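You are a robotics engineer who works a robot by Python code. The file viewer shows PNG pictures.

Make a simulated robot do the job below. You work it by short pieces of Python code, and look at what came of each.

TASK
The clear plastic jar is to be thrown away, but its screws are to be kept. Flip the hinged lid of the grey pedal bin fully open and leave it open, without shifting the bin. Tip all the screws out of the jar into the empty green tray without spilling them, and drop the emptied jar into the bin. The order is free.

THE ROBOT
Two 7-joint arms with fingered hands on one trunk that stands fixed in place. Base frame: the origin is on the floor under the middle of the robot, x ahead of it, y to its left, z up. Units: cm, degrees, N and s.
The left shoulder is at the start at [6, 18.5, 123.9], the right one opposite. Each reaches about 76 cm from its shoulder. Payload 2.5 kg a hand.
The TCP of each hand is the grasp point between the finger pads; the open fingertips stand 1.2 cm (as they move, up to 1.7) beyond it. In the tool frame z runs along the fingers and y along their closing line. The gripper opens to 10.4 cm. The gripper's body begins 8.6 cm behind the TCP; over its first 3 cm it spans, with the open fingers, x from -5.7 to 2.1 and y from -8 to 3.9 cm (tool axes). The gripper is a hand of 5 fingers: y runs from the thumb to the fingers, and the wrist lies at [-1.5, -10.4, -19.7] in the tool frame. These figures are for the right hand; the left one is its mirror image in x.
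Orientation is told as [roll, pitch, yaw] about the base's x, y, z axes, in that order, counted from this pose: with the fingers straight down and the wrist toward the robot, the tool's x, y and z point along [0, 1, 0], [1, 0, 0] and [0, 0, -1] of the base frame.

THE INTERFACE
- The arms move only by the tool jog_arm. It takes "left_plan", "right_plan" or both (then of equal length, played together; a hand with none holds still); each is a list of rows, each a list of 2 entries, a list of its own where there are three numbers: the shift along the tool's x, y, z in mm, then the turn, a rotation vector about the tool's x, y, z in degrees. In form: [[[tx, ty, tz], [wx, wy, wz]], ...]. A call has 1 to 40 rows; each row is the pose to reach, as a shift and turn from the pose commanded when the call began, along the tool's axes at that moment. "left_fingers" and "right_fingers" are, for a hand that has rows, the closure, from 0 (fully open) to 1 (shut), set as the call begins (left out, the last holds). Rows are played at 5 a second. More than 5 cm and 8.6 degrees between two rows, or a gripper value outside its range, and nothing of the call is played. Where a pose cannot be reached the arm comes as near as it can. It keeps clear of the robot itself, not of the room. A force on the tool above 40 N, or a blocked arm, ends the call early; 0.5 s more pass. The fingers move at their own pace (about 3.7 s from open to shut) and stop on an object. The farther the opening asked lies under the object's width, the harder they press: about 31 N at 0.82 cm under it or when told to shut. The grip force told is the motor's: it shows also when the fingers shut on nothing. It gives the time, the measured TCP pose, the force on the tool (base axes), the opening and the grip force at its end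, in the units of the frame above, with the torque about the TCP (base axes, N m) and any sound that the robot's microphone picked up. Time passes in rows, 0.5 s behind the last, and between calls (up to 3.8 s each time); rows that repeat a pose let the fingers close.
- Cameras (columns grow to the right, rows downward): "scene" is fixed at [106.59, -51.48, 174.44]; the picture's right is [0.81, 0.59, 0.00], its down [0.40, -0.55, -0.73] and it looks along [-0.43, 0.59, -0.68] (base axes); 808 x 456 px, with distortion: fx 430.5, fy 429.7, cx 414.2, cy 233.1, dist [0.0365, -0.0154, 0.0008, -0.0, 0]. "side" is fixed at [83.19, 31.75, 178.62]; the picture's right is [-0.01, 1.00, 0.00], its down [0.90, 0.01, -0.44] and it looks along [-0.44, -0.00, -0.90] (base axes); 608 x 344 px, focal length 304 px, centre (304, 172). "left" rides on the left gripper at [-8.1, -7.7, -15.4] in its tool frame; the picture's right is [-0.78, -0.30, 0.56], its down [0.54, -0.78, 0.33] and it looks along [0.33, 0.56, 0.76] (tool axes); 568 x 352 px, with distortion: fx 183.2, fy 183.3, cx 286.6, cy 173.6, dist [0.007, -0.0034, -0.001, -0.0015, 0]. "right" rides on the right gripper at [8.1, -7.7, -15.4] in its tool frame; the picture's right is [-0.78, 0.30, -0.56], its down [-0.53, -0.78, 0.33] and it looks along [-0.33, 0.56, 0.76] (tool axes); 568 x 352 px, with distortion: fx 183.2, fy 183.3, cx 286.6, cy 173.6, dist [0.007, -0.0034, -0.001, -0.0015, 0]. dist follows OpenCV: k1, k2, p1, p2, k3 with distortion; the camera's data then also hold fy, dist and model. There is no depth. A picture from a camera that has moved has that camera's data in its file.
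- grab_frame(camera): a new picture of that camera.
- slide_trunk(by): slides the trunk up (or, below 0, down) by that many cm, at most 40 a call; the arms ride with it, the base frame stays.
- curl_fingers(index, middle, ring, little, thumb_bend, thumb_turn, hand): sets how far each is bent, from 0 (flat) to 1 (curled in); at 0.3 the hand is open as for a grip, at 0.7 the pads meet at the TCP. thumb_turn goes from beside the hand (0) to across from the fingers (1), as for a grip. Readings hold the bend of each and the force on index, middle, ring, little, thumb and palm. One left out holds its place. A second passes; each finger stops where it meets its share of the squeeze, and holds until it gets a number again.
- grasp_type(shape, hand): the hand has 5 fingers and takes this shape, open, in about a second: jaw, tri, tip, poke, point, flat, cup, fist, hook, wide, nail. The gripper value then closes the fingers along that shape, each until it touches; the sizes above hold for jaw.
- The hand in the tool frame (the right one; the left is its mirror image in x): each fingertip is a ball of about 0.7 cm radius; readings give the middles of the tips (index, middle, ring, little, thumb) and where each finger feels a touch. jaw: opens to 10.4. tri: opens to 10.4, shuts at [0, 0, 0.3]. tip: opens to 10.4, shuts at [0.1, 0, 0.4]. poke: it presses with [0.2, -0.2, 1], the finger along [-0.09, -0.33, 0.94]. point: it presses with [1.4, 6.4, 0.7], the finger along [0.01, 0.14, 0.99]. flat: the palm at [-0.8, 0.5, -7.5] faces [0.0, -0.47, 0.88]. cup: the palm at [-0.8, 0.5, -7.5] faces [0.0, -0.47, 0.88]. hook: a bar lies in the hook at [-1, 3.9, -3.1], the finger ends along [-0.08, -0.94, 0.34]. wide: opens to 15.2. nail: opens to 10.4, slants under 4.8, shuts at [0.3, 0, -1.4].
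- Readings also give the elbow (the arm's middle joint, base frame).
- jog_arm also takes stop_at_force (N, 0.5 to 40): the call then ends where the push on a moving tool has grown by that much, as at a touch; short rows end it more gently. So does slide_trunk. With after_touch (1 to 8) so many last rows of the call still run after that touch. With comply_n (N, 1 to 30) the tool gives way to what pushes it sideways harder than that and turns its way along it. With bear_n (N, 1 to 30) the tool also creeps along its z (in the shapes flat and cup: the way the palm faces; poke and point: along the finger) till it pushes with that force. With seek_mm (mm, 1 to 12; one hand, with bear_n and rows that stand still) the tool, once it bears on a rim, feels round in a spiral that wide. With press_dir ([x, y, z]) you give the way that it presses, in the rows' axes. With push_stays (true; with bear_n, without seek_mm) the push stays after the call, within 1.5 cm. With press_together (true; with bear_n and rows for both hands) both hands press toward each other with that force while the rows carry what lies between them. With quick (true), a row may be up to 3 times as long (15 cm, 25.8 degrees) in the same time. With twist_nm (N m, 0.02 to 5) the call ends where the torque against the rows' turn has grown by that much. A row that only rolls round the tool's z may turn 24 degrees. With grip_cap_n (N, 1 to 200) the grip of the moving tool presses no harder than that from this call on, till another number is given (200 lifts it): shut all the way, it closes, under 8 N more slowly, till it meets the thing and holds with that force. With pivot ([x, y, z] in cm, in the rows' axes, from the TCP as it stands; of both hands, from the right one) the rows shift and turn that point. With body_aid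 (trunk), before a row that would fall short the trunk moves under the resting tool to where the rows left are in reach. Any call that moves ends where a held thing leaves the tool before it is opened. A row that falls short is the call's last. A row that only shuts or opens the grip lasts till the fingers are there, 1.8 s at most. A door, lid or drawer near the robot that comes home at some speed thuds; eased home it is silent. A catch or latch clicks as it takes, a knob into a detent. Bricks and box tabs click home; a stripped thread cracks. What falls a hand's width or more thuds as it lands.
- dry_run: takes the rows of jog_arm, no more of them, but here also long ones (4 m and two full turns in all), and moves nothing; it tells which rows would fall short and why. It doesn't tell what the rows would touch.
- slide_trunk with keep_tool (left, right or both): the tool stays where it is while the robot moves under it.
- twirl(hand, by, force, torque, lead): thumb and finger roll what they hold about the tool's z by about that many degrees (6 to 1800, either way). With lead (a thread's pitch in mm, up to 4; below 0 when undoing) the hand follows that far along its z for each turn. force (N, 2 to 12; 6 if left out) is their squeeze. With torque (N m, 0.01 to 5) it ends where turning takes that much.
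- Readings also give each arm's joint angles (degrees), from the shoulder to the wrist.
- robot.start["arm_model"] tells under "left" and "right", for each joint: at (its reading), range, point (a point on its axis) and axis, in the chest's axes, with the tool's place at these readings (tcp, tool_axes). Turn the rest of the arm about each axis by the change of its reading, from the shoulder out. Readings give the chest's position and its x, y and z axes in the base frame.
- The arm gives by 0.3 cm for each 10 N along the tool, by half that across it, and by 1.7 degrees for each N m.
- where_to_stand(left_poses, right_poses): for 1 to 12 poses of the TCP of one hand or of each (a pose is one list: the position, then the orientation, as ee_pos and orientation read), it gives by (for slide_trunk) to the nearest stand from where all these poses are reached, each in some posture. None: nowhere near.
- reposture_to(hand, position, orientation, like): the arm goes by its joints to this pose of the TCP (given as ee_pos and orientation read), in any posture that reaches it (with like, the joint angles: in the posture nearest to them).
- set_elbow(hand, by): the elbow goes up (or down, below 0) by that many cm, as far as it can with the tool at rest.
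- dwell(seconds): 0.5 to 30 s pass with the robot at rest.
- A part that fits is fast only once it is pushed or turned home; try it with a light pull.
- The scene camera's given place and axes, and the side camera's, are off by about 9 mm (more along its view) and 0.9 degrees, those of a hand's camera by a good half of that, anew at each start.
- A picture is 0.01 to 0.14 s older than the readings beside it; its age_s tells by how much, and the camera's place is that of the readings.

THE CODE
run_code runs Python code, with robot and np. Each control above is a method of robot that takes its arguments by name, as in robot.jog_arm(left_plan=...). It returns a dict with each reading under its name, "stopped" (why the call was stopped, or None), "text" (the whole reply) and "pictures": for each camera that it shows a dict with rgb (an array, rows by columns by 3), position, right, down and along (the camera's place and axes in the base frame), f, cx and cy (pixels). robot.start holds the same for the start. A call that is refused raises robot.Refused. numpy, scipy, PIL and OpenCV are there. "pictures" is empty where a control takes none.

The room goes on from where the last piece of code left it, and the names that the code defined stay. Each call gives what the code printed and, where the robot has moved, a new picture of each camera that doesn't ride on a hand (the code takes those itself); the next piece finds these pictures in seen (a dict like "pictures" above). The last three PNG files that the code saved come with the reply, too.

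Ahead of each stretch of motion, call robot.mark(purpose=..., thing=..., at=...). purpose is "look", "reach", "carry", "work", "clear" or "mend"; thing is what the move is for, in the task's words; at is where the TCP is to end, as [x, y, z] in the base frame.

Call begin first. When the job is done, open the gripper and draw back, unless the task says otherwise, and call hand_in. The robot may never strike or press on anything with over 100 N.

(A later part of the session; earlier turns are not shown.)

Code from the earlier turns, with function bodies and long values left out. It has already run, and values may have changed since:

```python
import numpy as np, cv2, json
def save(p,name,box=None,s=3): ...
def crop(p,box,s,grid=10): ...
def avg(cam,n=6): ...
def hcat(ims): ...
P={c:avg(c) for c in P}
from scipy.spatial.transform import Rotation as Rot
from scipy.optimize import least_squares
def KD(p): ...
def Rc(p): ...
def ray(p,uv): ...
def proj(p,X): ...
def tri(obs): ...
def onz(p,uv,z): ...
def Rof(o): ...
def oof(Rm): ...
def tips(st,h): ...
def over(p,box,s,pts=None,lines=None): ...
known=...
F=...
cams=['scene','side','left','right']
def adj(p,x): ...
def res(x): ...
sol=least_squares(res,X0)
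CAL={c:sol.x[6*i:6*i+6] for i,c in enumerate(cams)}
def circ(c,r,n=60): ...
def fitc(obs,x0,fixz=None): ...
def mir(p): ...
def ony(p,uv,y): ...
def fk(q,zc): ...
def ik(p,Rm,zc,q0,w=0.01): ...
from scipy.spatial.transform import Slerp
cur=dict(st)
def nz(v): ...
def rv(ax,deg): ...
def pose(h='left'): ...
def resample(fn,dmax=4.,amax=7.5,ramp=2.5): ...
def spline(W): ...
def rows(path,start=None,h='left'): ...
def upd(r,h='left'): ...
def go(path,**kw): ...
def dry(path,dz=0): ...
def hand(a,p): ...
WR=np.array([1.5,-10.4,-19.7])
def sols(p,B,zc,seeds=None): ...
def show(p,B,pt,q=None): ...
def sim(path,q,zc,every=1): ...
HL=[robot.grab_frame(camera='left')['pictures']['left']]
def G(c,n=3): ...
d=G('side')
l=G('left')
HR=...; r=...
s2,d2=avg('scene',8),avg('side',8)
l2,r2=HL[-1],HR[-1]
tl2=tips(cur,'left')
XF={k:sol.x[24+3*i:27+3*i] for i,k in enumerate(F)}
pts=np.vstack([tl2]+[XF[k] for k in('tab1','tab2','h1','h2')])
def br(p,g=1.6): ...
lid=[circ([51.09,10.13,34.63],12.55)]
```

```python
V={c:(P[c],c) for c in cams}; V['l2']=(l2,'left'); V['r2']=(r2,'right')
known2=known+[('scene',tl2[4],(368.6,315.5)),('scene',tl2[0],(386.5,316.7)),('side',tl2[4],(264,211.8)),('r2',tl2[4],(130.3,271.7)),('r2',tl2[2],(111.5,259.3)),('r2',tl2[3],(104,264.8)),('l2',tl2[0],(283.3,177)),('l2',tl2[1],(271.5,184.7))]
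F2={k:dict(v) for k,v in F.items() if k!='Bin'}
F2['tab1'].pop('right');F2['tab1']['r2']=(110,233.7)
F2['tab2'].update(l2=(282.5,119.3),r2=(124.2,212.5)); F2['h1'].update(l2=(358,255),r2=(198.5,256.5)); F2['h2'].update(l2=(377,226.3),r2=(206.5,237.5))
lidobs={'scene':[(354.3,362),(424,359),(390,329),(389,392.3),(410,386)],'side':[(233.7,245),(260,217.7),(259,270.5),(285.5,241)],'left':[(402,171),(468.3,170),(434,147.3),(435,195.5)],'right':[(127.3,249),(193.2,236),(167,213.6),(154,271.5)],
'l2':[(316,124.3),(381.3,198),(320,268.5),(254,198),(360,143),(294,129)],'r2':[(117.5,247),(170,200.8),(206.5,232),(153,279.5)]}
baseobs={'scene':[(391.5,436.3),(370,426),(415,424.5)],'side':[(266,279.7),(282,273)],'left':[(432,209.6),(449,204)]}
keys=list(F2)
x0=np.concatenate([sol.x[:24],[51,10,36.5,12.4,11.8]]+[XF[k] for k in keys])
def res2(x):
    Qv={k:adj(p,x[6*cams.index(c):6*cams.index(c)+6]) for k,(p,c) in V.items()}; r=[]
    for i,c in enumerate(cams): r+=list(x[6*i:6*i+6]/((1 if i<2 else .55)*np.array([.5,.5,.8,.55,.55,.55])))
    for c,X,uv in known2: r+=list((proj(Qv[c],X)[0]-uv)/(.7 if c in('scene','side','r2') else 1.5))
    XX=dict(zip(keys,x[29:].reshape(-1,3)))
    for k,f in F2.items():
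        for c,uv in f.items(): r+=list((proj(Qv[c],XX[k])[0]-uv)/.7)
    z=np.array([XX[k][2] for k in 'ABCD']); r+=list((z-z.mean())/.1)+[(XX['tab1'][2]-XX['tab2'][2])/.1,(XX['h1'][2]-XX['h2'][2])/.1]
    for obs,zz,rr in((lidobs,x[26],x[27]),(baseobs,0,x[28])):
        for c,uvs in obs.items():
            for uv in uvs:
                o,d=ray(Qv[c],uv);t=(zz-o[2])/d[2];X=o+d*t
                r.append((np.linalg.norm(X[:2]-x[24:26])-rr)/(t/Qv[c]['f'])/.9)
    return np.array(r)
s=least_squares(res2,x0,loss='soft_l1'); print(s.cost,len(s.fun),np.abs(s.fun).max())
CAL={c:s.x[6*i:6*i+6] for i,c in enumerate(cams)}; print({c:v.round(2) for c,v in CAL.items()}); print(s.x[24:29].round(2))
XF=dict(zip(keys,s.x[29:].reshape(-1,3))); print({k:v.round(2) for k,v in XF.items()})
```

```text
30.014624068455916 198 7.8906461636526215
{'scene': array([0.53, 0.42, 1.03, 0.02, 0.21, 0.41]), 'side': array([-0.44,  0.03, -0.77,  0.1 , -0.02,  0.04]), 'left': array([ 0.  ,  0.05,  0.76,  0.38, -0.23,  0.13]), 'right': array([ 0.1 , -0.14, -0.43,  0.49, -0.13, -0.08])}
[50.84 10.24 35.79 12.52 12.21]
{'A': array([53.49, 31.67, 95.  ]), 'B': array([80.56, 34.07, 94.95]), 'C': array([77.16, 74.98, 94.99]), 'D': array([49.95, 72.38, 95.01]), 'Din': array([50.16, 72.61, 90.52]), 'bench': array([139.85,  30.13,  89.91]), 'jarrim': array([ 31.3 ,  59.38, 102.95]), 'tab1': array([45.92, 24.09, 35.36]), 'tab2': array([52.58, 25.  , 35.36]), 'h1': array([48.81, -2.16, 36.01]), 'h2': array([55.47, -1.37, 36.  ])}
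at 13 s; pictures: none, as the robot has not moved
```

```python
r=robot.curl_fingers(index=.6,middle=.6,ring=.6,little=.6,thumb_bend=.1,hand='left'); upd(r)
TIP=np.array(cur['left_fingertips'])
U=nz([-.125,.992,0]);AXH=nz([.992,.125,0]);EZ=np.array([0,0,1.])
TAB=np.array([49.25,24.55,35.5]);HIN=TAB-U*26.5
def at_index(X,B): return (X-B@TIP[0],B)
for ay in(-.27,-.2,-.14):
    B=hand([.57,ay,-.79],-U)
    pin=at_index(TAB-1.3*U+.3*AXH-2.1*EZ,B)
    print(ay,pin[0].round(1),B[:,2].round(2)); dry([pin])
```

```text
time: 13.7
left_ee_pos: [41.2, 16.0, 46.94]
left_orientation: [-47.3, 31.9, 60.3]
left_ft_force: [0.3, 0.3, 0.0]
left_mean force: [-0.13, -0.08, 0.02]
left_wrist_torque: [-0.02, -0.01, -0.03]
left_grip_width: 7.94
left_grip_force: 0.2
left_shape: fingers
left_bend: [0.6, 0.6, 0.6, 0.46, 0.11, 1.0]
left_finger forces: [0.0, 0.0, 0.0, 0.1, 0.1, 0.0]
left_fingertips: [[-0.61, 2.03, 0.49], [1.03, 1.96, 0.42], [2.69, 2.23, -0.04], [4.72, 3.8, -1.13], [0.6, -7.33, -0.44]]
left_joint angles: [-15.1, 1.2, 5.2, 99.6, 14.2, -47.1, 78.1]
left_elbow: [0.7, 19.24, 67.39]
trunk travel left (down, up): [-33.4, 60.6]
chest position: [-0.04, 0.0, 93.93]
chest axes: [[1.0, 0.0, 0.0], [0.0, 1.0, 0.0], [0.0, 0.0, 1.0]]
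-0.27 [48.2 22.4 34.7] [ 0.41 -0.79 -0.46]
left hand would fall short: row 1 (row 1: the arm is stretched; short by 0.7 cm and 1.0 degrees; the last pose is in reach with the trunk moved by -10.0 cm; with body_aid the robot looks for a place from which the rows are in reach)
left fingertips at the last pose, as now bent (base frame): [[49.6, 23.4, 33.4], [48.2, 23.2, 32.5], [46.7, 23.4, 31.7], [45.3, 25.1, 29.9], [44.6, 18.3, 39.6]]
-0.2 [48.2 22.3 34.6] [ 0.44 -0.75 -0.5 ]
every row is in reach
left fingertips at the last pose, as now bent (base frame): [[49.6, 23.4, 33.4], [48.2, 23.2, 32.5], [46.8, 23.4, 31.7], [45.3, 25.1, 30.0], [44.8, 17.8, 39.3]]
-0.14 [48.3 22.2 34.6] [ 0.46 -0.7  -0.54]
every row is in reach
left fingertips at the last pose, as now bent (base frame): [[49.6, 23.3, 33.4], [48.2, 23.2, 32.5], [46.7, 23.4, 31.7], [45.2, 25.1, 30.1], [45.0, 17.3, 39.0]]
at 14 s; pictures: scene, side
```

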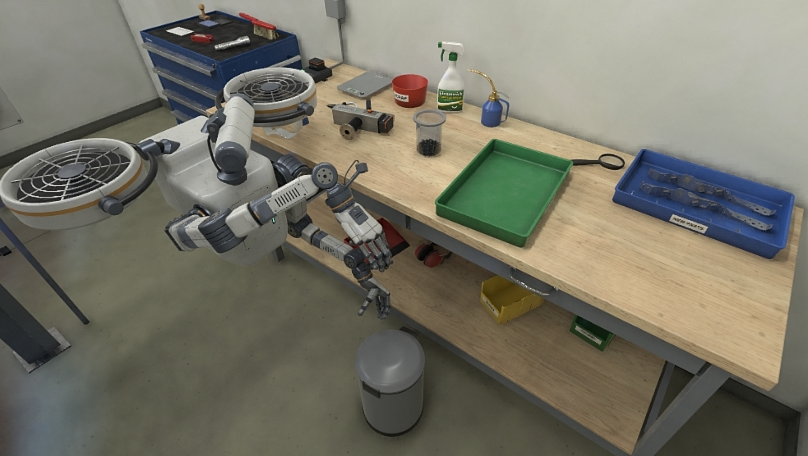

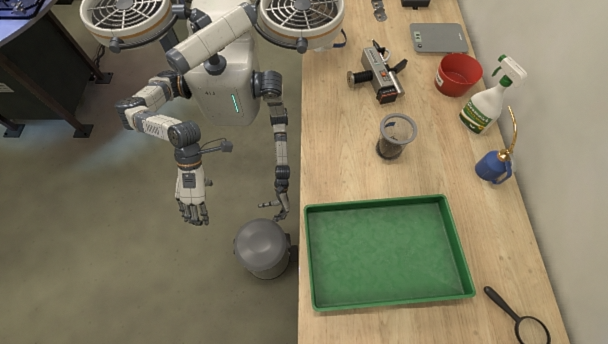

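```python
Rtab=hand([.57,-.22,-.79],-U); OX=-1.0
def tabpose(u,n,B=None): return at_index(TAB+u*U+OX*AXH+n*EZ,Rtab if B is None else B)
path=resample(spline([pose(),tabpose(1.8,5.5),tabpose(2.5,-1.0)]),dmax=3)
q=sim(path,np.array(cur['left_joint angles']),93.9,2)
d=dry(path+[tabpose(1.0,-2.2),tabpose(-1.4,-2.5)])
if 'every row' in d['text']:
    go(path)
    l3,r3,s3,d3=avg('left'),avg('right'),avg('scene'),avg('side')
    pts=np.vstack([tips(cur,'left')]+[XF[k] for k in('tab1','tab2','h1','h2')]); lid=[circ([50.84,10.24,35.8],12.52)]
    over(br(adj(l3,CAL['left'])),(230,110,450,340),4,pts,lid).save('a.png')
    hcat([over(br(adj(s3,CAL['scene'])),(365,295,435,365),9,pts,lid),over(br(adj(r3,CAL['right'])),(85,200,155,270),9,pts,lid)]).save('b.png')
```

```text
[42. 17. 47.] el [ 2. 20. 67.] wr [27. 23. 63.] cam [38. 22. 65.] little [39. 21. 43.] thumb [38. 12. 51.] [-13.   3.   6.  98.  17. -48.  78.]
[45. 21. 46.] el [ 5. 24. 67.] wr [30. 28. 62.] cam [41. 27. 64.] little [42. 25. 41.] thumb [41. 17. 50.] [ -6.  11.   8.  86.  30. -48.  72.]
[47. 25. 42.] el [10. 26. 68.] wr [33. 33. 58.] cam [44. 33. 59.] little [44. 28. 38.] thumb [43. 21. 47.] [  5.  15.  10.  63.  47. -44.  58.]
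[46. 26. 37.] el [14. 26. 69.] wr [33. 34. 53.] cam [44. 33. 54.] little [44. 29. 32.] thumb [43. 21. 42.] [ 14.  14.  12.  37.  60. -36.  35.]
[46. 26. 36.] el [16. 26. 70.] wr [33. 34. 52.] cam [44. 33. 53.] little [44. 29. 31.] thumb [43. 21. 41.] [ 19.  14.  14.  27.  64. -34.  25.]
every row is in reach
left fingertips at the last pose, as now bent (base frame): [[48.3, 23.1, 33.0], [46.9, 22.9, 32.1], [45.5, 23.1, 31.3], [44.0, 24.8, 29.6], [43.4, 17.6, 39.0]]
time: 15.8
left_ee_pos: [46.31, 25.92, 35.78]
left_orientation: [-49.0, 41.9, 59.9]
left_ft_force: [-0.5, -0.6, 0.3]
left_wrist_torque: [-0.02, -0.01, 0.02]
left_grip_width: 7.96
left_grip_force: 0.1
left_shape: fingers
left_bend: [0.6, 0.6, 0.6, 0.46, 0.1, 1.0]
left_finger forces: [0.1, 0.0, 0.1, 0.0, 0.0, 0.0]
left_fingertips: [[-0.61, 2.03, 0.49], [1.03, 1.96, 0.42], [2.69, 2.23, -0.04], [4.72, 3.8, -1.13], [0.62, -7.35, -0.48]]
left_joint angles: [18.1, 16.4, 5.1, 27.7, 72.0, -31.5, 27.1]
left_elbow: [16.1, 26.68, 69.42]
left joints allow a turn about the tool's z of: [0.0, -20.0]
trunk travel left (down, up): [-33.4, 60.6]
chest position: [-0.04, 0.0, 93.88]
chest axes: [[1.0, 0.0, 0.0], [0.0, 1.0, 0.0], [0.0, 0.0, 1.0]]
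at 16 s; pictures: scene, side, a.png, b.png
```

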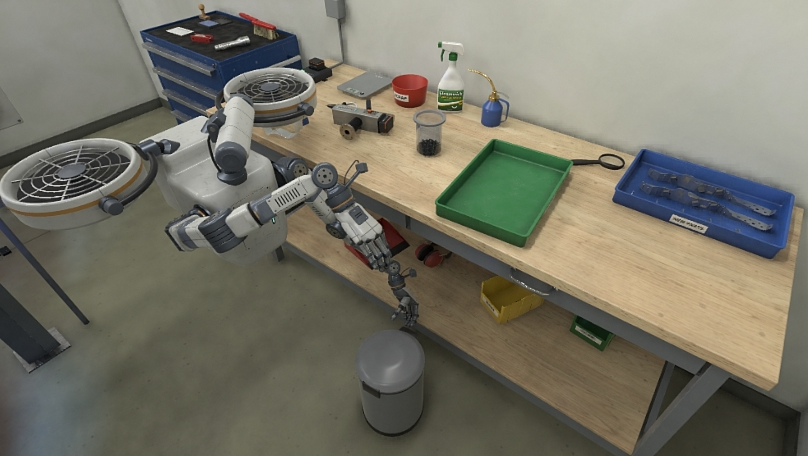

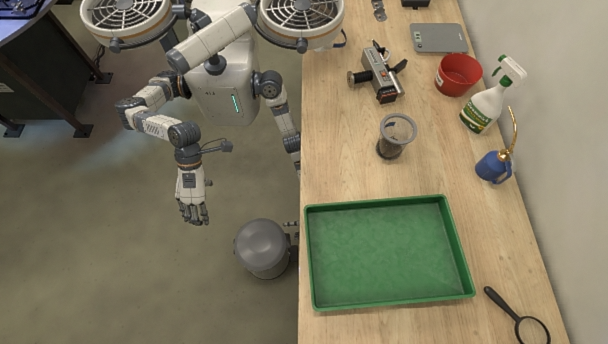

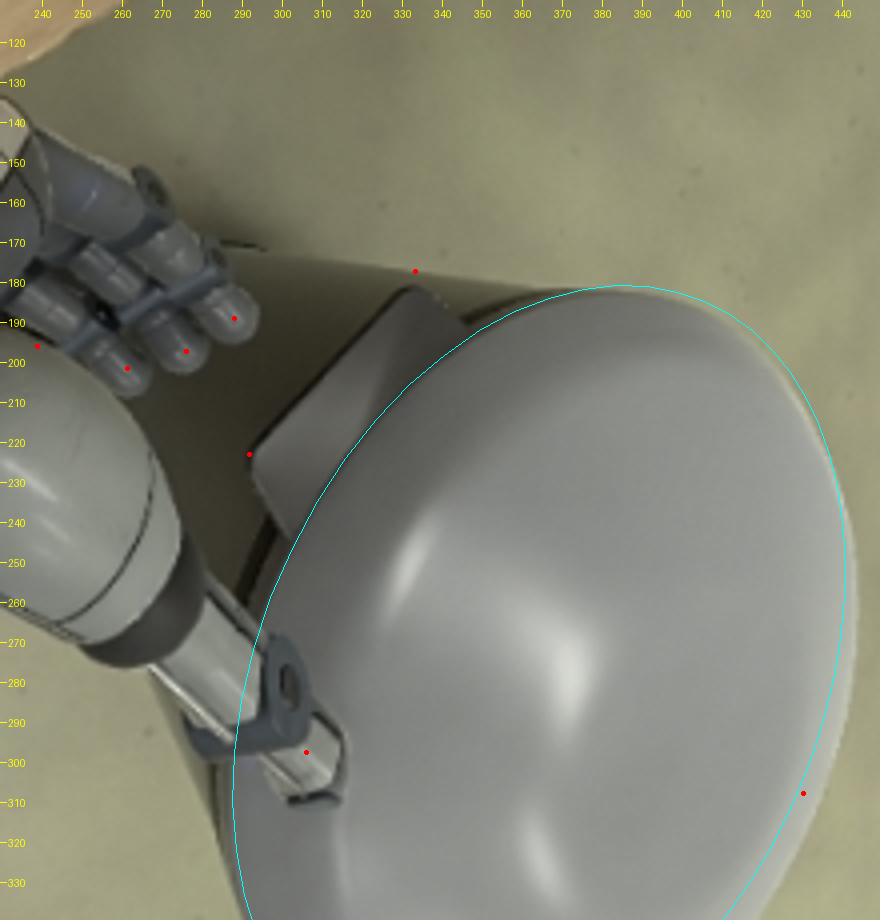

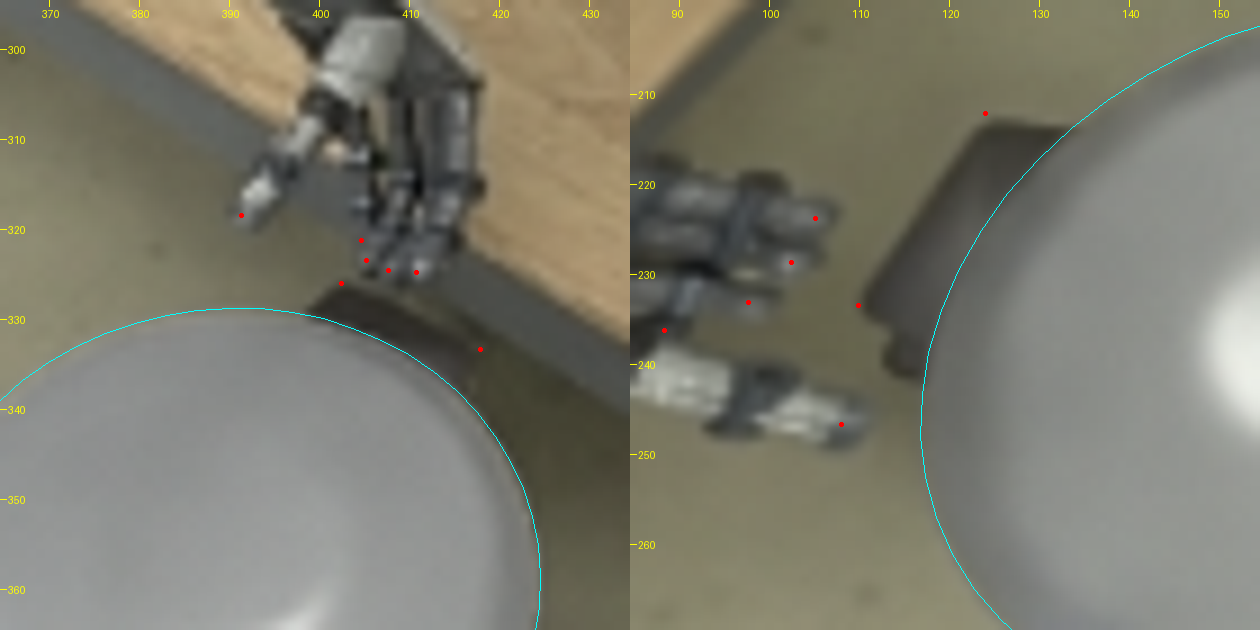

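```python
V['l3']=(l3,'left'); tl3=tips(cur,'left')
F2['tab1']['l3']=(290.5,225.5);F2['tab2']['l3']=(333,179.5)
known2+=[('scene',tl3[4],(391.7,318)),('scene',tl3[0],(411,324)),('r2',tl3[0],(106,223)),('r2',tl3[1],(104,228.3)),('r2',tl3[4],(109,246.7)),('l3',tl3[0],(287.5,188.3)),('l3',tl3[1],(275,196.5)),('l3',tl3[2],(261.3,202.3))]
lidobs.pop('l2')
s=least_squares(res2,s.x,loss='soft_l1'); print(s.cost,len(s.fun),np.abs(s.fun).max())
CAL={c:s.x[6*i:6*i+6] for i,c in enumerate(cams)}; print({c:v.round(2) for c,v in CAL.items()}); print(s.x[24:29].round(2))
XF=dict(zip(keys,s.x[29:].reshape(-1,3))); print({k:v.round(2) for k,v in XF.items()})
BA=s.x.copy()
T2=(XF['tab1']+XF['tab2'])/2; print(T2,TAB)
if np.linalg.norm(T2-TAB)<1:
    TAB=T2
    path=resample(spline([pose(),tabpose(1.2,-2.0),tabpose(-1.15,-2.2)]),dmax=1.,ramp=1.5)
    if 'every row' in dry(path)['text']:
        go(path,stop_at_force=3)
        pts=np.vstack([tips(cur,'left')]+[XF[k] for k in('tab1','tab2','h1','h2')])
        over(br(G('left')),(220,110,400,310),5,pts).save('a.png')
        hcat([over(br(G('scene')),(365,295,435,365),9,pts),over(br(G('right')),(85,200,155,270),9,pts)]).save('b.png')
```

```text
33.66691250849867 212 7.7883581261081
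{'scene': array([0.6 , 0.39, 1.01, 0.04, 0.26, 0.38]), 'side': array([-0.41,  0.08, -0.76,  0.05,  0.  ,  0.04]), 'left': array([ 0.04, -0.01,  0.67,  0.51, -0.23,  0.18]), 'right': array([ 0.13, -0.16, -0.4 ,  0.51, -0.05,  0.02])}
[50.68 10.18 35.39 12.49 12.28]
{'A': array([53.43, 31.67, 94.94]), 'B': array([80.52, 34.1 , 94.88]), 'C': array([77.12, 74.98, 94.92]), 'D': array([49.9 , 72.39, 94.94]), 'Din': array([50.09, 72.63, 90.43]), 'bench': array([139.89,  30.27,  89.7 ]), 'jarrim': array([ 31.25,  59.38, 102.9 ]), 'tab1': array([45.72, 24.02, 35.47]), 'tab2': array([52.44, 24.9 , 35.49]), 'h1': array([48.77, -2.2 , 36.09]), 'h2': array([55.43, -1.4 , 36.08])}
[49.0764445  24.46063665 35.48204622] [49.25 24.55 35.5 ]
every row is in reach
left fingertips at the last pose, as now bent (base frame): [[48.3, 23.2, 33.3], [46.9, 23.1, 32.3], [45.4, 23.3, 31.5], [44.0, 25.0, 29.8], [43.3, 17.7, 39.3]]
time: 17.9
left_ee_pos: [46.76, 22.11, 34.49]
left_orientation: [-48.9, 41.9, 59.9]
left_ft_force: [0.4, -0.1, 0.9]
left_wrist_torque: [0.0, -0.01, -0.01]
left_grip_width: 7.97
left_grip_force: 0.0
left_shape: fingers
left_bend: [0.6, 0.6, 0.6, 0.46, 0.09, 1.0]
left_finger forces: [0.1, 0.0, 0.1, 0.1, 0.0, 0.0]
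left_fingertips: [[-0.61, 2.03, 0.49], [1.03, 1.96, 0.42], [2.69, 2.23, -0.04], [4.72, 3.8, -1.13], [0.62, -7.35, -0.48]]
left_joint angles: [20.0, 12.1, 4.9, 23.9, 71.5, -27.0, 25.2]
left_elbow: [16.92, 24.06, 70.15]
left joints allow a turn about the tool's z of: [0.0, 0.0]
trunk travel left (down, up): [-33.4, 60.6]
chest position: [-0.04, 0.0, 93.88]
chest axes: [[1.0, 0.0, 0.0], [0.0, 1.0, 0.0], [0.0, 0.0, 1.0]]
at 18 s; pictures: scene, side, a.png, b.png
```

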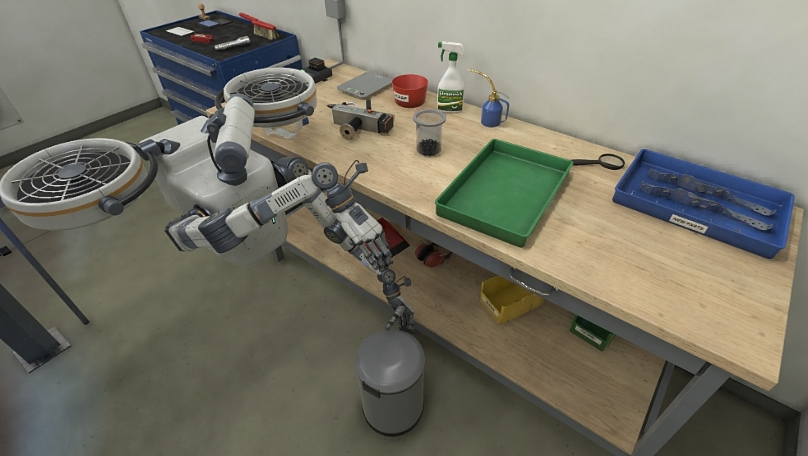

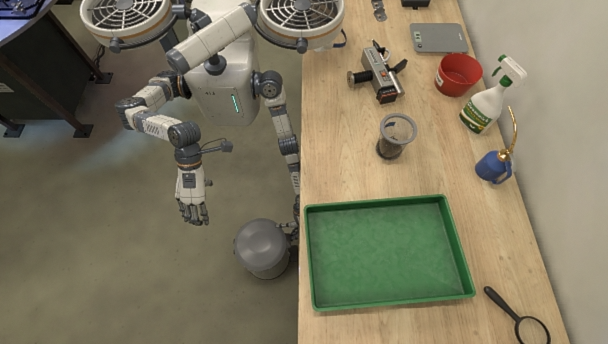

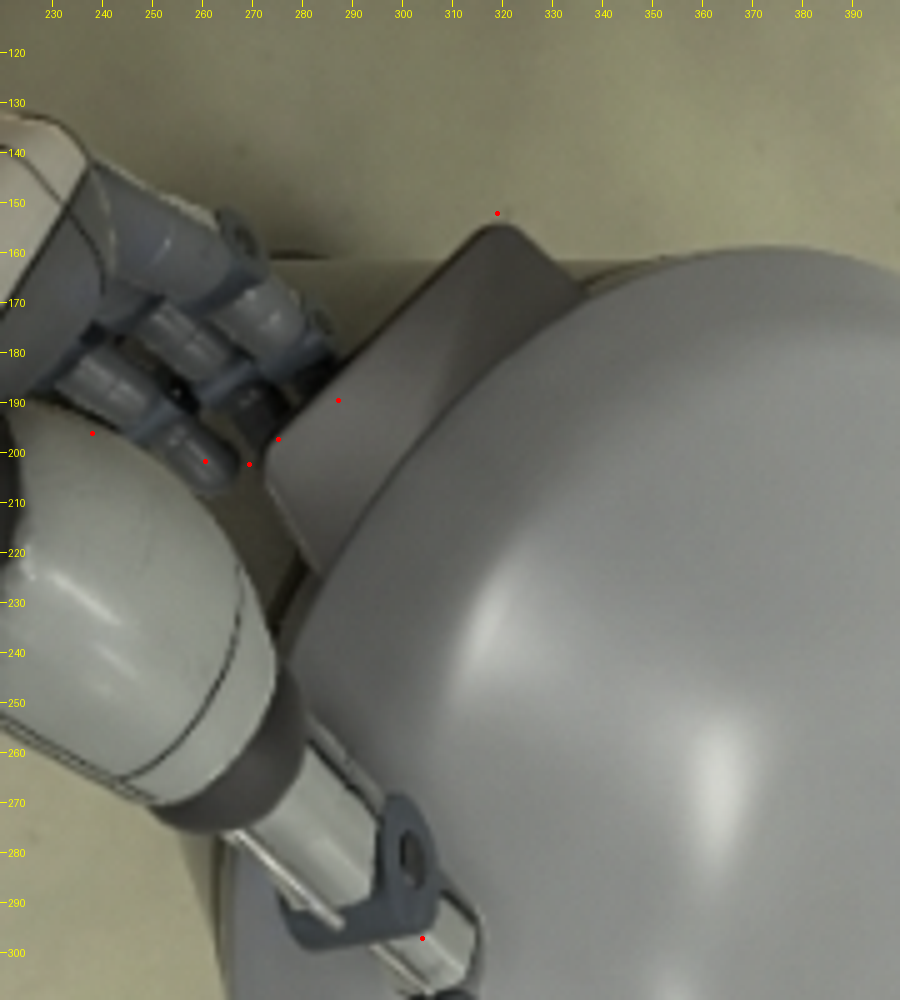

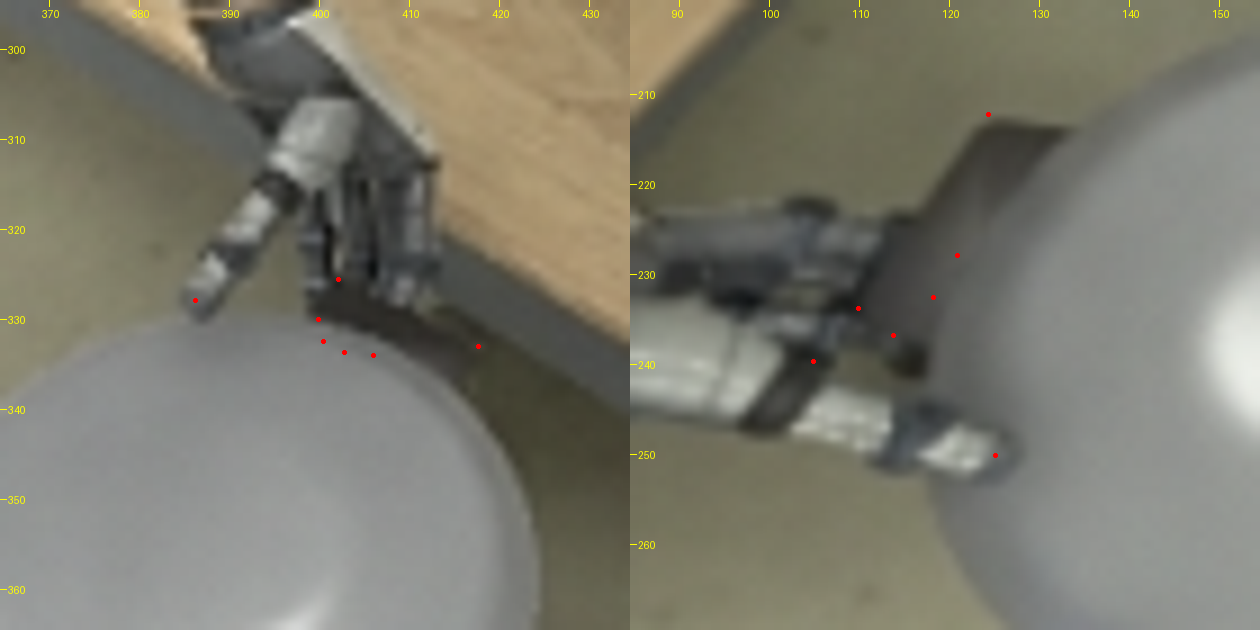

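```python
HIN=TAB-U*26.3-.2*EZ
FB=np.c_[AXH,U,EZ]
y=nz([.35,.93,.1]);z=np.array([.66,-.17,-.73]);z=nz(z-y*(y@z)); R90=FB@np.c_[np.cross(y,z),y,z]
SL=Slerp([0,90],Rot.from_matrix([Rtab,R90]))
RAD=25.1
def arc(th,n=-1.2):
    M=rv(AXH,th); f=np.clip(th/90,0,1)
    B=SL(90*f).as_matrix()
    if th>90: B=rv(AXH,.5*(th-90))@B
    return at_index(HIN+M@((RAD-.3*f)*U+n*EZ)+AXH*OX*(1-f),B)
full=resample(lambda s:arc(110*s),dmax=2.5)
sim(full,np.array(cur['left_joint angles']),93.9,2); d=dry(full)
if 'every row' in d['text']:
    robot.mark(purpose='work',thing='lid of the grey pedal bin',at=arc(100)[0].round(1).tolist())
    go(resample(lambda s:arc(40*s),dmax=2.2,ramp=3))
    def lidlines(th):
        M=rv(AXH,th); c=circ([50.68,10.18,35.4],12.4)
        return [HIN+(c-HIN)@M.T,HIN+(np.array([XF['tab1'],XF['tab2']])-HIN)@M.T,circ([50.68,10.18,0],12.28)]
    def look(th):
        pts=tips(cur,'left')
        over(br(G('left')),(150,60,500,352),3,pts,lidlines(th)).save('a.png')
        hcat([over(br(G('scene')),(320,270,440,445),5,pts,lidlines(th)),over(br(G('side'),1.2),(200,180,310,290),6,pts,lidlines(th)),over(br(G('right')),(90,170,250,300),4,pts,lidlines(th))]).save('b.png')
    look(40)
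```

```text
[47. 22. 36.] el [14. 24. 69.] wr [33. 30. 52.] cam [44. 29. 54.] little [44. 25. 32.] thumb [43. 18. 41.] [ 12.  12.   3.  41.  57. -29.  44.]
[47. 22. 41.] el [ 9. 22. 67.] wr [33. 27. 57.] cam [43. 27. 59.] little [44. 25. 36.] thumb [44. 17. 45.] [  3.   8.   8.  67.  30. -37.  67.]
[47. 20. 45.] el [ 7. 19. 67.] wr [32. 24. 62.] cam [43. 24. 63.] little [44. 24. 41.] thumb [44. 15. 49.] [ -2.   0.  11.  84.  11. -45.  76.]
[48. 18. 50.] el [ 7. 15. 67.] wr [32. 19. 66.] cam [43. 19. 68.] little [45. 22. 46.] thumb [44. 12. 52.] [ -3.  -8.   9.  96.  -6. -51.  81.]
[48. 15. 53.] el [ 6. 11. 68.] wr [32. 14. 69.] cam [43. 14. 71.] little [45. 19. 50.] thumb [45.  8. 55.] [ -3. -16.   4. 102. -23. -54.  85.]
[49. 11. 56.] el [ 7.  8. 69.] wr [33.  8. 71.] cam [43.  8. 74.] little [46. 15. 53.] thumb [46.  4. 57.] [ -3. -23.  -3. 102. -41. -56.  92.]
[50.  6. 58.] el [ 8.  7. 69.] wr [33.  2. 73.] cam [43.  2. 76.] little [47. 11. 56.] thumb [47. -0. 59.] [ -0. -23. -15.  97. -56. -63. 106.]
[50.  2. 60.] el [11.  7. 70.] wr [34. -5. 73.] cam [44. -5. 76.] little [47.  7. 57.] thumb [48. -5. 59.] [  7. -23. -26.  85. -65. -73. 119.]
[51. -3. 60.] el [16.  7. 71.] wr [ 34. -11.  72.] cam [ 45. -11.  76.] little [48.  2. 58.] thumb [ 49. -10.  59.] [ 19. -23. -39.  67. -63. -85. 132.]
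[52. -7. 59.] el [24.  6. 78.] wr [ 35. -17.  71.] cam [ 45. -17.  74.] little [48. -2. 58.] thumb [ 49. -14.  58.] [ 47. -23. -81.  43. -14. -99. 155.]
  ERR 0.6148066447597986
[51. -8. 59.] el [25.  6. 79.] wr [ 34. -17.  71.] cam [ 45. -18.  74.] little [48. -3. 58.] thumb [ 48. -15.  58.] [ 51. -23. -89.  43.  -5. -99. 157.]
  ERR 2.458523023889436
[51. -8. 59.] el [25.  6. 79.] wr [ 34. -17.  71.] cam [ 44. -18.  74.] little [48. -3. 58.] thumb [ 48. -15.  58.] [ 51. -23. -90.  43.  -5. -99. 157.]
  ERR 3.416125403164016
left hand would fall short: row 17, 19, 20, 21 (row 17: the arm would meet the robot's body; short by 1.9 cm and 2.0 degrees; no clear posture reaches the last pose from here; it does with the tool turned by [-21.0, 11.0, -18.0] degrees about the base axes; with body_aid the robot looks for a place from which the rows are in reach)
left fingertips at the last pose, as now bent (base frame): [[53.1, -9.0, 58.9], [51.8, -8.4, 57.9], [50.5, -7.8, 57.2], [48.7, -5.5, 57.3], [49.4, -17.4, 56.4]]
at 18 s; pictures: scene, side
```

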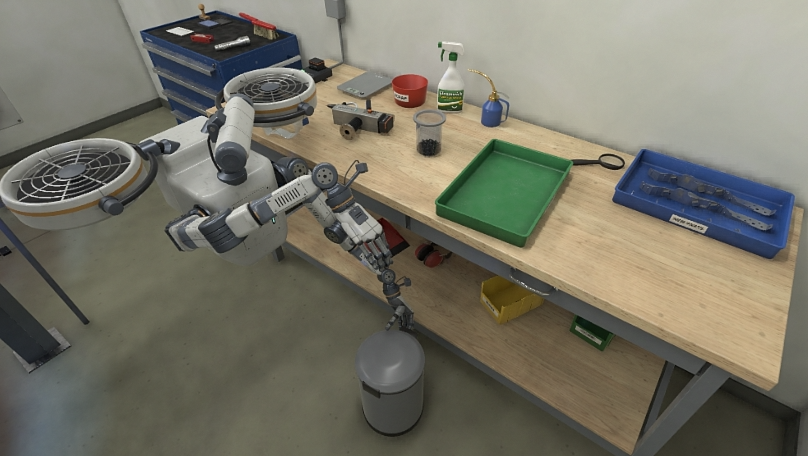

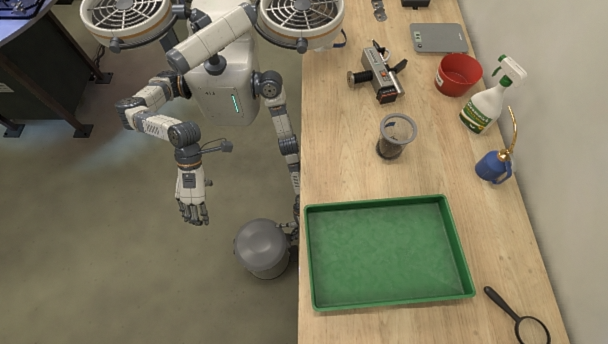

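```python
def setR90(y,z):
    global R90,SL
    y=nz(y);z=np.array(z,float);z=nz(z-y*(y@z)); R90=FB@np.c_[np.cross(y,z),y,z]; SL=Slerp([0,90],Rot.from_matrix([Rtab,R90]))
def arc(th,n=-1.2):
    M=rv(AXH,th); f=np.clip(th/90,0,1)
    return at_index(HIN+M@((RAD-.3*f)*U+n*EZ)+AXH*(OX*(1-f)+.7*f),SL(90*f).as_matrix())
for y,z in [([.5,.86,.08],[.72,-.38,-.55]),([.5,.86,0],[.72,-.38,-.55]),([.55,.83,-.05],[.65,-.45,-.6]),([.5,.86,-.15],[.6,-.45,-.65])]:
    setR90(y,z); full=[arc(t) for t in range(5,116,5)]; print(y,z,(R90@WR).round(1)); d=dry(full)
```

```text
[0.5, 0.86, 0.08] [0.72, -0.38, -0.55] [-20.1  -3.6   8.9]
left hand would fall short: row 19, 22, 23 (row 19: the arm would meet the robot's body; short by 1.0 cm and 0.0 degrees; the last pose is in reach with the trunk moved by -10.0 cm; with body_aid the robot looks for a place from which the rows are in reach)
left fingertips at the last pose, as now bent (base frame): [[54.0, -10.9, 58.2], [53.1, -10.4, 56.8], [52.1, -9.8, 55.7], [50.9, -7.3, 54.8], [49.0, -18.9, 56.9]]
[0.5, 0.86, 0] [0.72, -0.38, -0.55] [-19.9  -2.9   9.8]
left hand would fall short: row 20, 23 (row 20: the arm would meet the robot's body; short by 1.1 cm and 0.0 degrees; the last pose is in reach with the trunk moved by -5.0 cm; with body_aid the robot looks for a place from which the rows are in reach)
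left fingertips at the last pose, as now bent (base frame): [[54.0, -10.9, 58.2], [53.1, -10.5, 56.7], [52.0, -10.0, 55.6], [50.8, -7.6, 54.6], [49.0, -19.0, 57.6]]
[0.55, 0.83, -0.05] [0.65, -0.45, -0.6] [-19.2  -1.5  11.2]
left hand would fall short: row 21 (row 21: the arm would meet the robot's body; short by 0.8 cm and 0.0 degrees; another posture of the arm reaches the last pose; with body_aid the robot looks for a place from which the rows are in reach)
left fingertips at the last pose, as now bent (base frame): [[54.0, -10.9, 58.2], [53.0, -10.5, 56.8], [51.9, -9.9, 55.8], [50.8, -7.5, 54.8], [48.5, -18.7, 58.2]]
[0.5, 0.86, -0.15] [0.6, -0.45, -0.65] [-17.8  -1.7  13.3]
left hand would fall short: row 22 (row 22: the arm would meet the robot's body; short by 0.8 cm and 0.0 degrees; another posture of the arm reaches the last pose; with body_aid the robot looks for a place from which the rows are in reach)
left fingertips at the last pose, as now bent (base frame): [[54.0, -10.9, 58.2], [52.9, -10.6, 56.9], [51.6, -10.1, 56.0], [50.3, -7.8, 55.0], [48.9, -18.9, 59.2]]
at 18 s; pictures: scene, side
```

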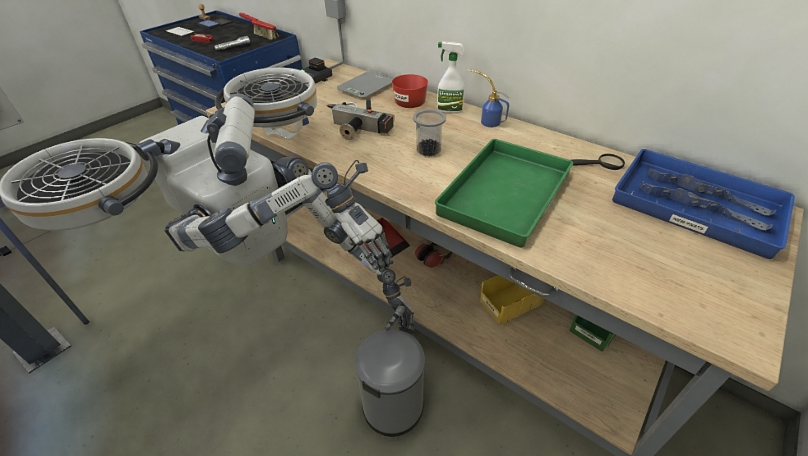

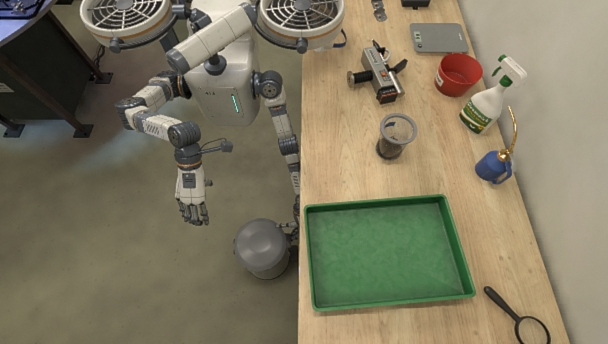

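```python
setR90([.5,.86,-.08],[.6,-.42,-.68])
def lidlines(th):
    M=rv(AXH,th); c=circ([50.68,10.18,35.4],12.4)
    return [HIN+(c-HIN)@M.T,HIN+(np.array([XF['tab1'],XF['tab2']])-HIN)@M.T,circ([50.68,10.18,0],12.28)]
def look(th):
    pts=tips(cur,'left')
    over(br(G('left')),(150,60,500,352),3,pts,lidlines(th)).save('a.png')
    hcat([over(br(G('scene')),(320,270,440,445),5,pts,lidlines(th)),over(br(G('side'),1.2),(200,180,310,290),6,pts,lidlines(th)),over(br(G('right')),(90,170,250,300),4,pts,lidlines(th))]).save('b.png')
robot.mark(purpose='work',thing='lid of the grey pedal bin',at=arc(100)[0].round(1).tolist())
go(resample(lambda s:arc(40*s),dmax=2.2,ramp=3))
look(40)
```

```text
time: 20.3
left_ee_pos: [48.14, 16.75, 51.15]
left_orientation: [-47.6, 24.9, 63.0]
left_ft_force: [-0.9, 0.0, -0.4]
left_wrist_torque: [0.03, 0.03, -0.04]
left_grip_width: 7.48
left_grip_force: 0.3
left_shape: fingers
left_bend: [0.66, 0.6, 0.6, 0.46, 0.09, 1.0]
left_finger forces: [0.9, 0.0, 0.1, 0.0, 0.1, 0.0]
left_fingertips: [[-0.76, 1.5, 0.22], [1.03, 1.96, 0.42], [2.69, 2.23, -0.04], [4.72, 3.8, -1.13], [0.62, -7.35, -0.48]]
left_touch: [[-1.24, 1.08, 0.27], -, -, -, -]
left_joint angles: [-3.2, 12.7, -8.6, 97.7, 2.1, -51.3, 102.2]
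left_elbow: [6.67, 24.01, 67.33]
left joints allow a turn about the tool's z of: [150.0, -150.0]
trunk travel left (down, up): [-33.4, 60.6]
chest position: [-0.04, 0.0, 93.95]
chest axes: [[1.0, 0.0, -0.0001], [0.0, 1.0, 0.0], [0.0001, 0.0, 1.0]]
at 20 s; pictures: scene, side, a.png, b.png
```

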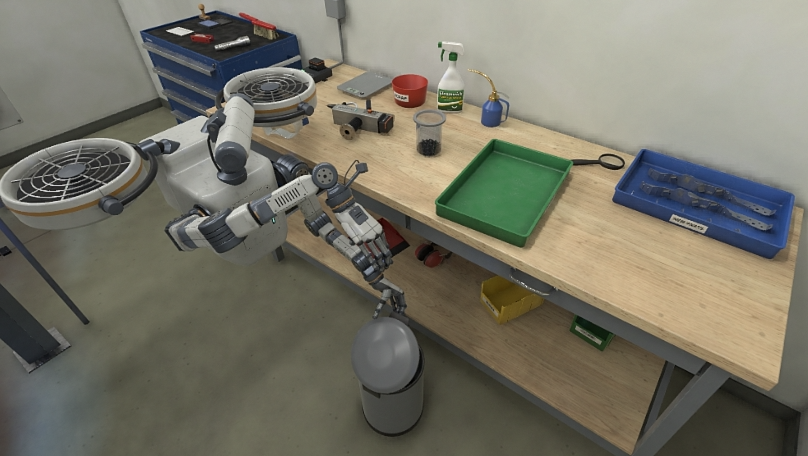

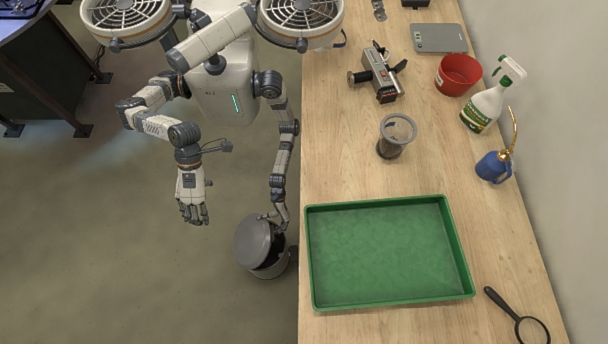

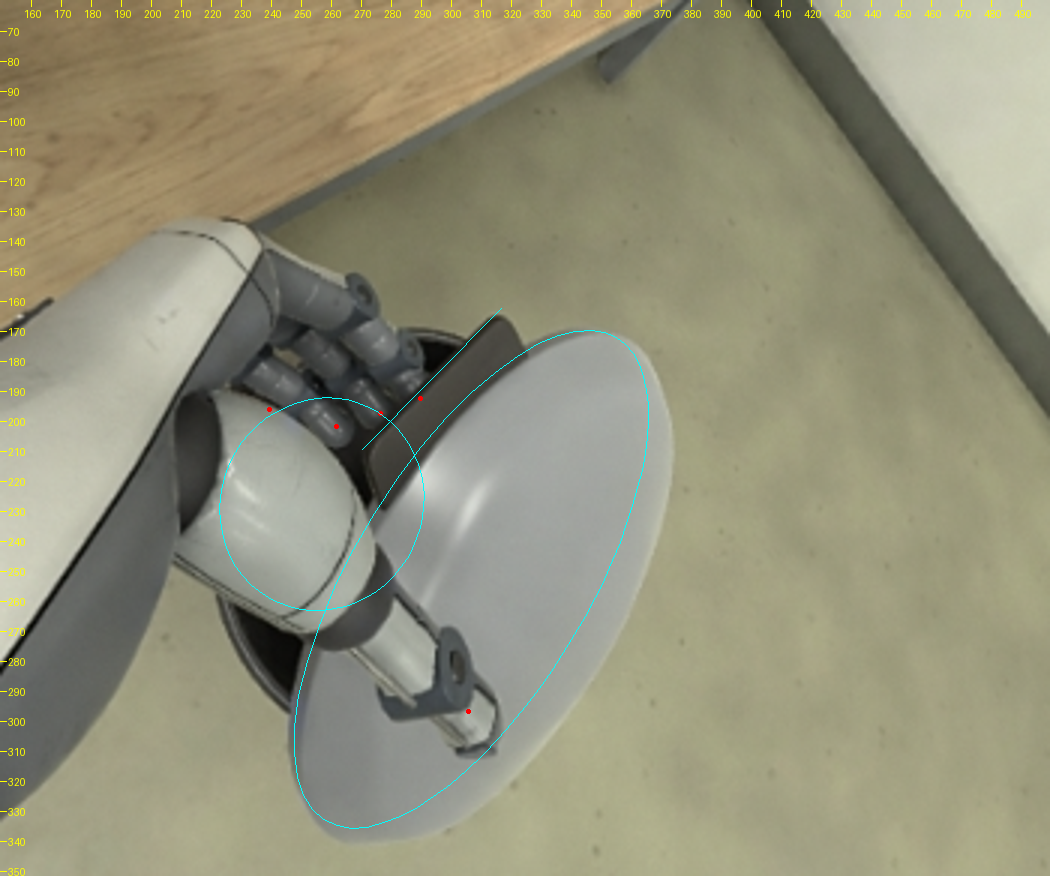

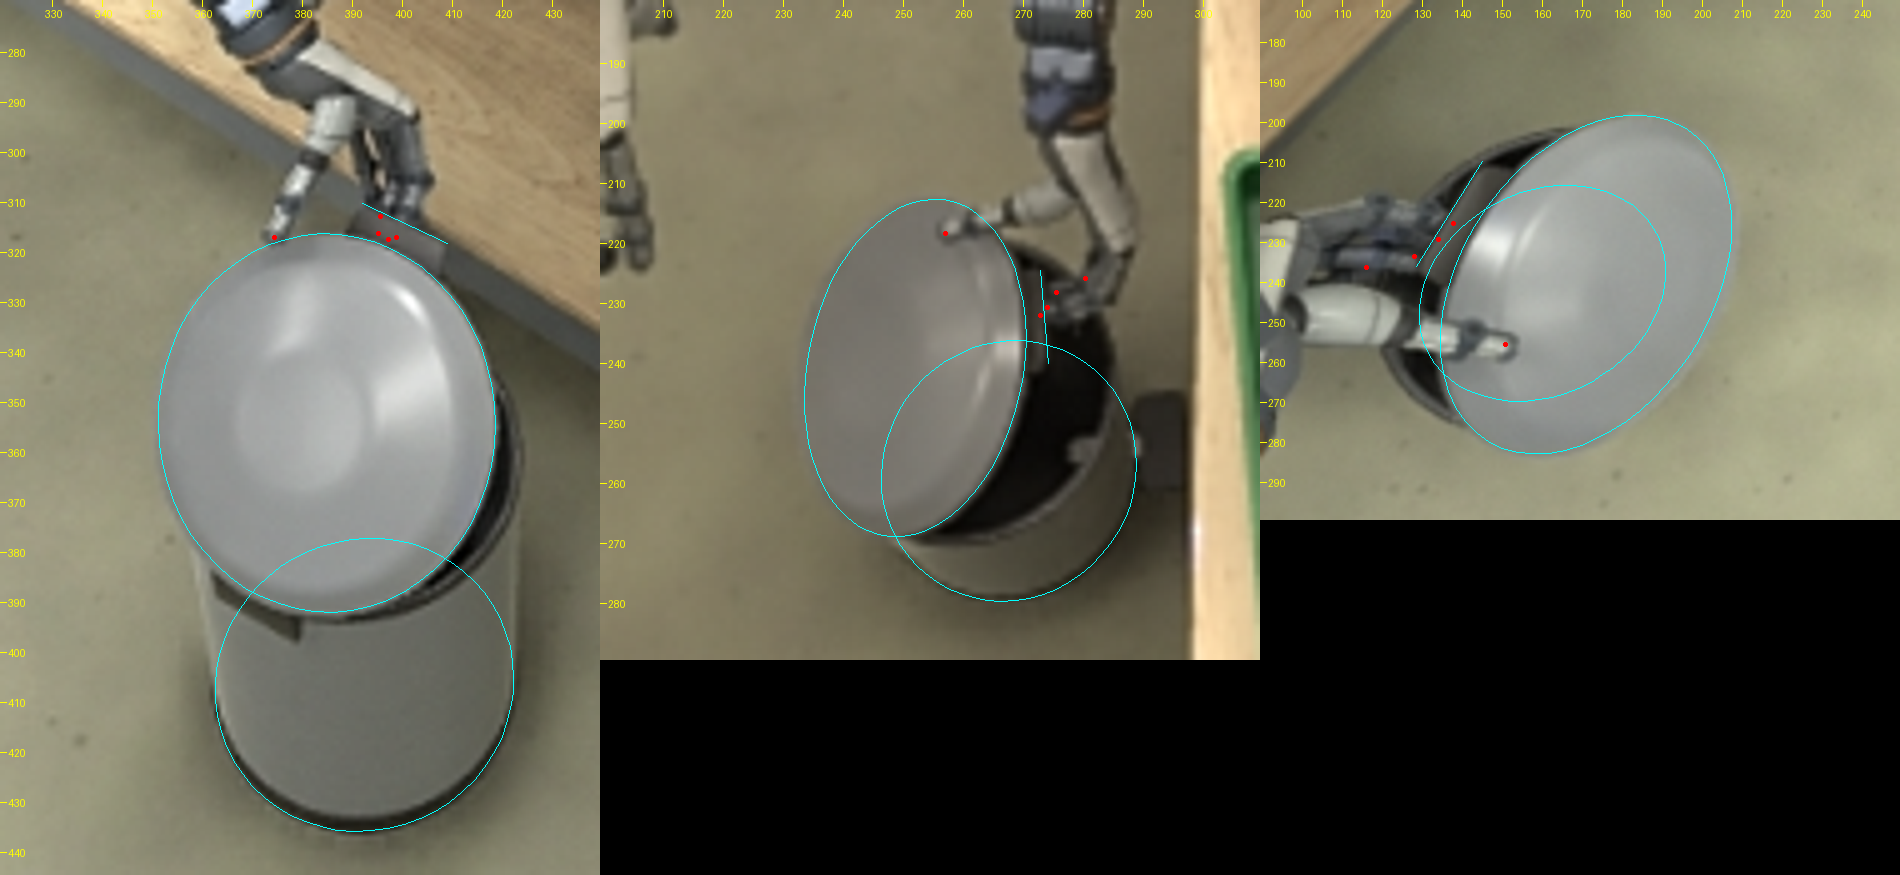

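```python
r=robot.curl_fingers(thumb_bend=.5,hand='left'); cur.update(r); print(r['left_fingertips'],r['left_finger forces'],r['left_bend'])
path=resample(lambda s:arc(40+50*s),dmax=2.2,ramp=3)
if 'every row' in dry(path)['text'] and r['left_finger forces'][4]<.5:
    go(path)
    T=(tips(cur,'left')-HIN)@FB; print(T.round(1),np.hypot(T[:,1],T[:,2]).round(1),np.degrees(np.arctan2(T[:,2],T[:,1])).round(1))
    look(93)
else: look(40)
```

```text
[[-0.69, 1.88, 0.36], [1.03, 1.96, 0.42], [2.69, 2.23, -0.04], [4.72, 3.8, -1.13], [-0.01, -3.39, 0.31]] [0.9, 0.1, 0.1, 0.0, 0.1, 0.1] [0.61, 0.6, 0.6, 0.46, 0.5, 1.0]
every row is in reach
left fingertips at the last pose, as now bent (base frame): [[52.8, -0.5, 60.2], [51.7, 0.0, 58.9], [50.4, 0.5, 58.0], [49.1, 2.9, 57.1], [50.3, -5.2, 60.1]]
time: 24.1
left_ee_pos: [51.48, -2.07, 60.08]
left_orientation: [-46.9, 4.3, 66.9]
left_ft_force: [-0.3, 0.2, -0.3]
left_wrist_torque: [-0.03, 0.01, 0.0]
left_grip_width: 3.71
left_grip_force: 0.1
left_shape: fingers
left_bend: [0.63, 0.6, 0.6, 0.46, 0.53, 1.0]
left_finger forces: [0.2, 0.0, 0.1, 0.0, 0.0, 0.0]
left_fingertips: [[-0.69, 1.8, 0.31], [1.03, 1.96, 0.42], [2.69, 2.23, -0.04], [4.72, 3.8, -1.13], [-0.01, -3.39, 0.31]]
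left_joint angles: [24.0, -1.8, -52.9, 86.2, -33.3, -85.5, 136.0]
left_elbow: [18.23, 16.29, 69.71]
left joints allow a turn about the tool's z of: [200.0, -10.0]
trunk travel left (down, up): [-33.4, 60.6]
chest position: [-0.04, 0.0, 93.92]
chest axes: [[1.0, 0.0, 0.0], [0.0, 1.0, 0.0], [0.0, 0.0, 1.0]]
[[ 0.6  0.9 25. ]
 [-0.3  1.5 23.6]
 [-1.5  2.4 22.7]
 [-2.6  4.8 21.8]
 [-2.4 -3.4 24.8]] [25.  23.7 22.8 22.4 25.1] [87.9 86.4 83.9 77.6 97.7]
at 24 s; pictures: scene, side, a.png, b.png
```

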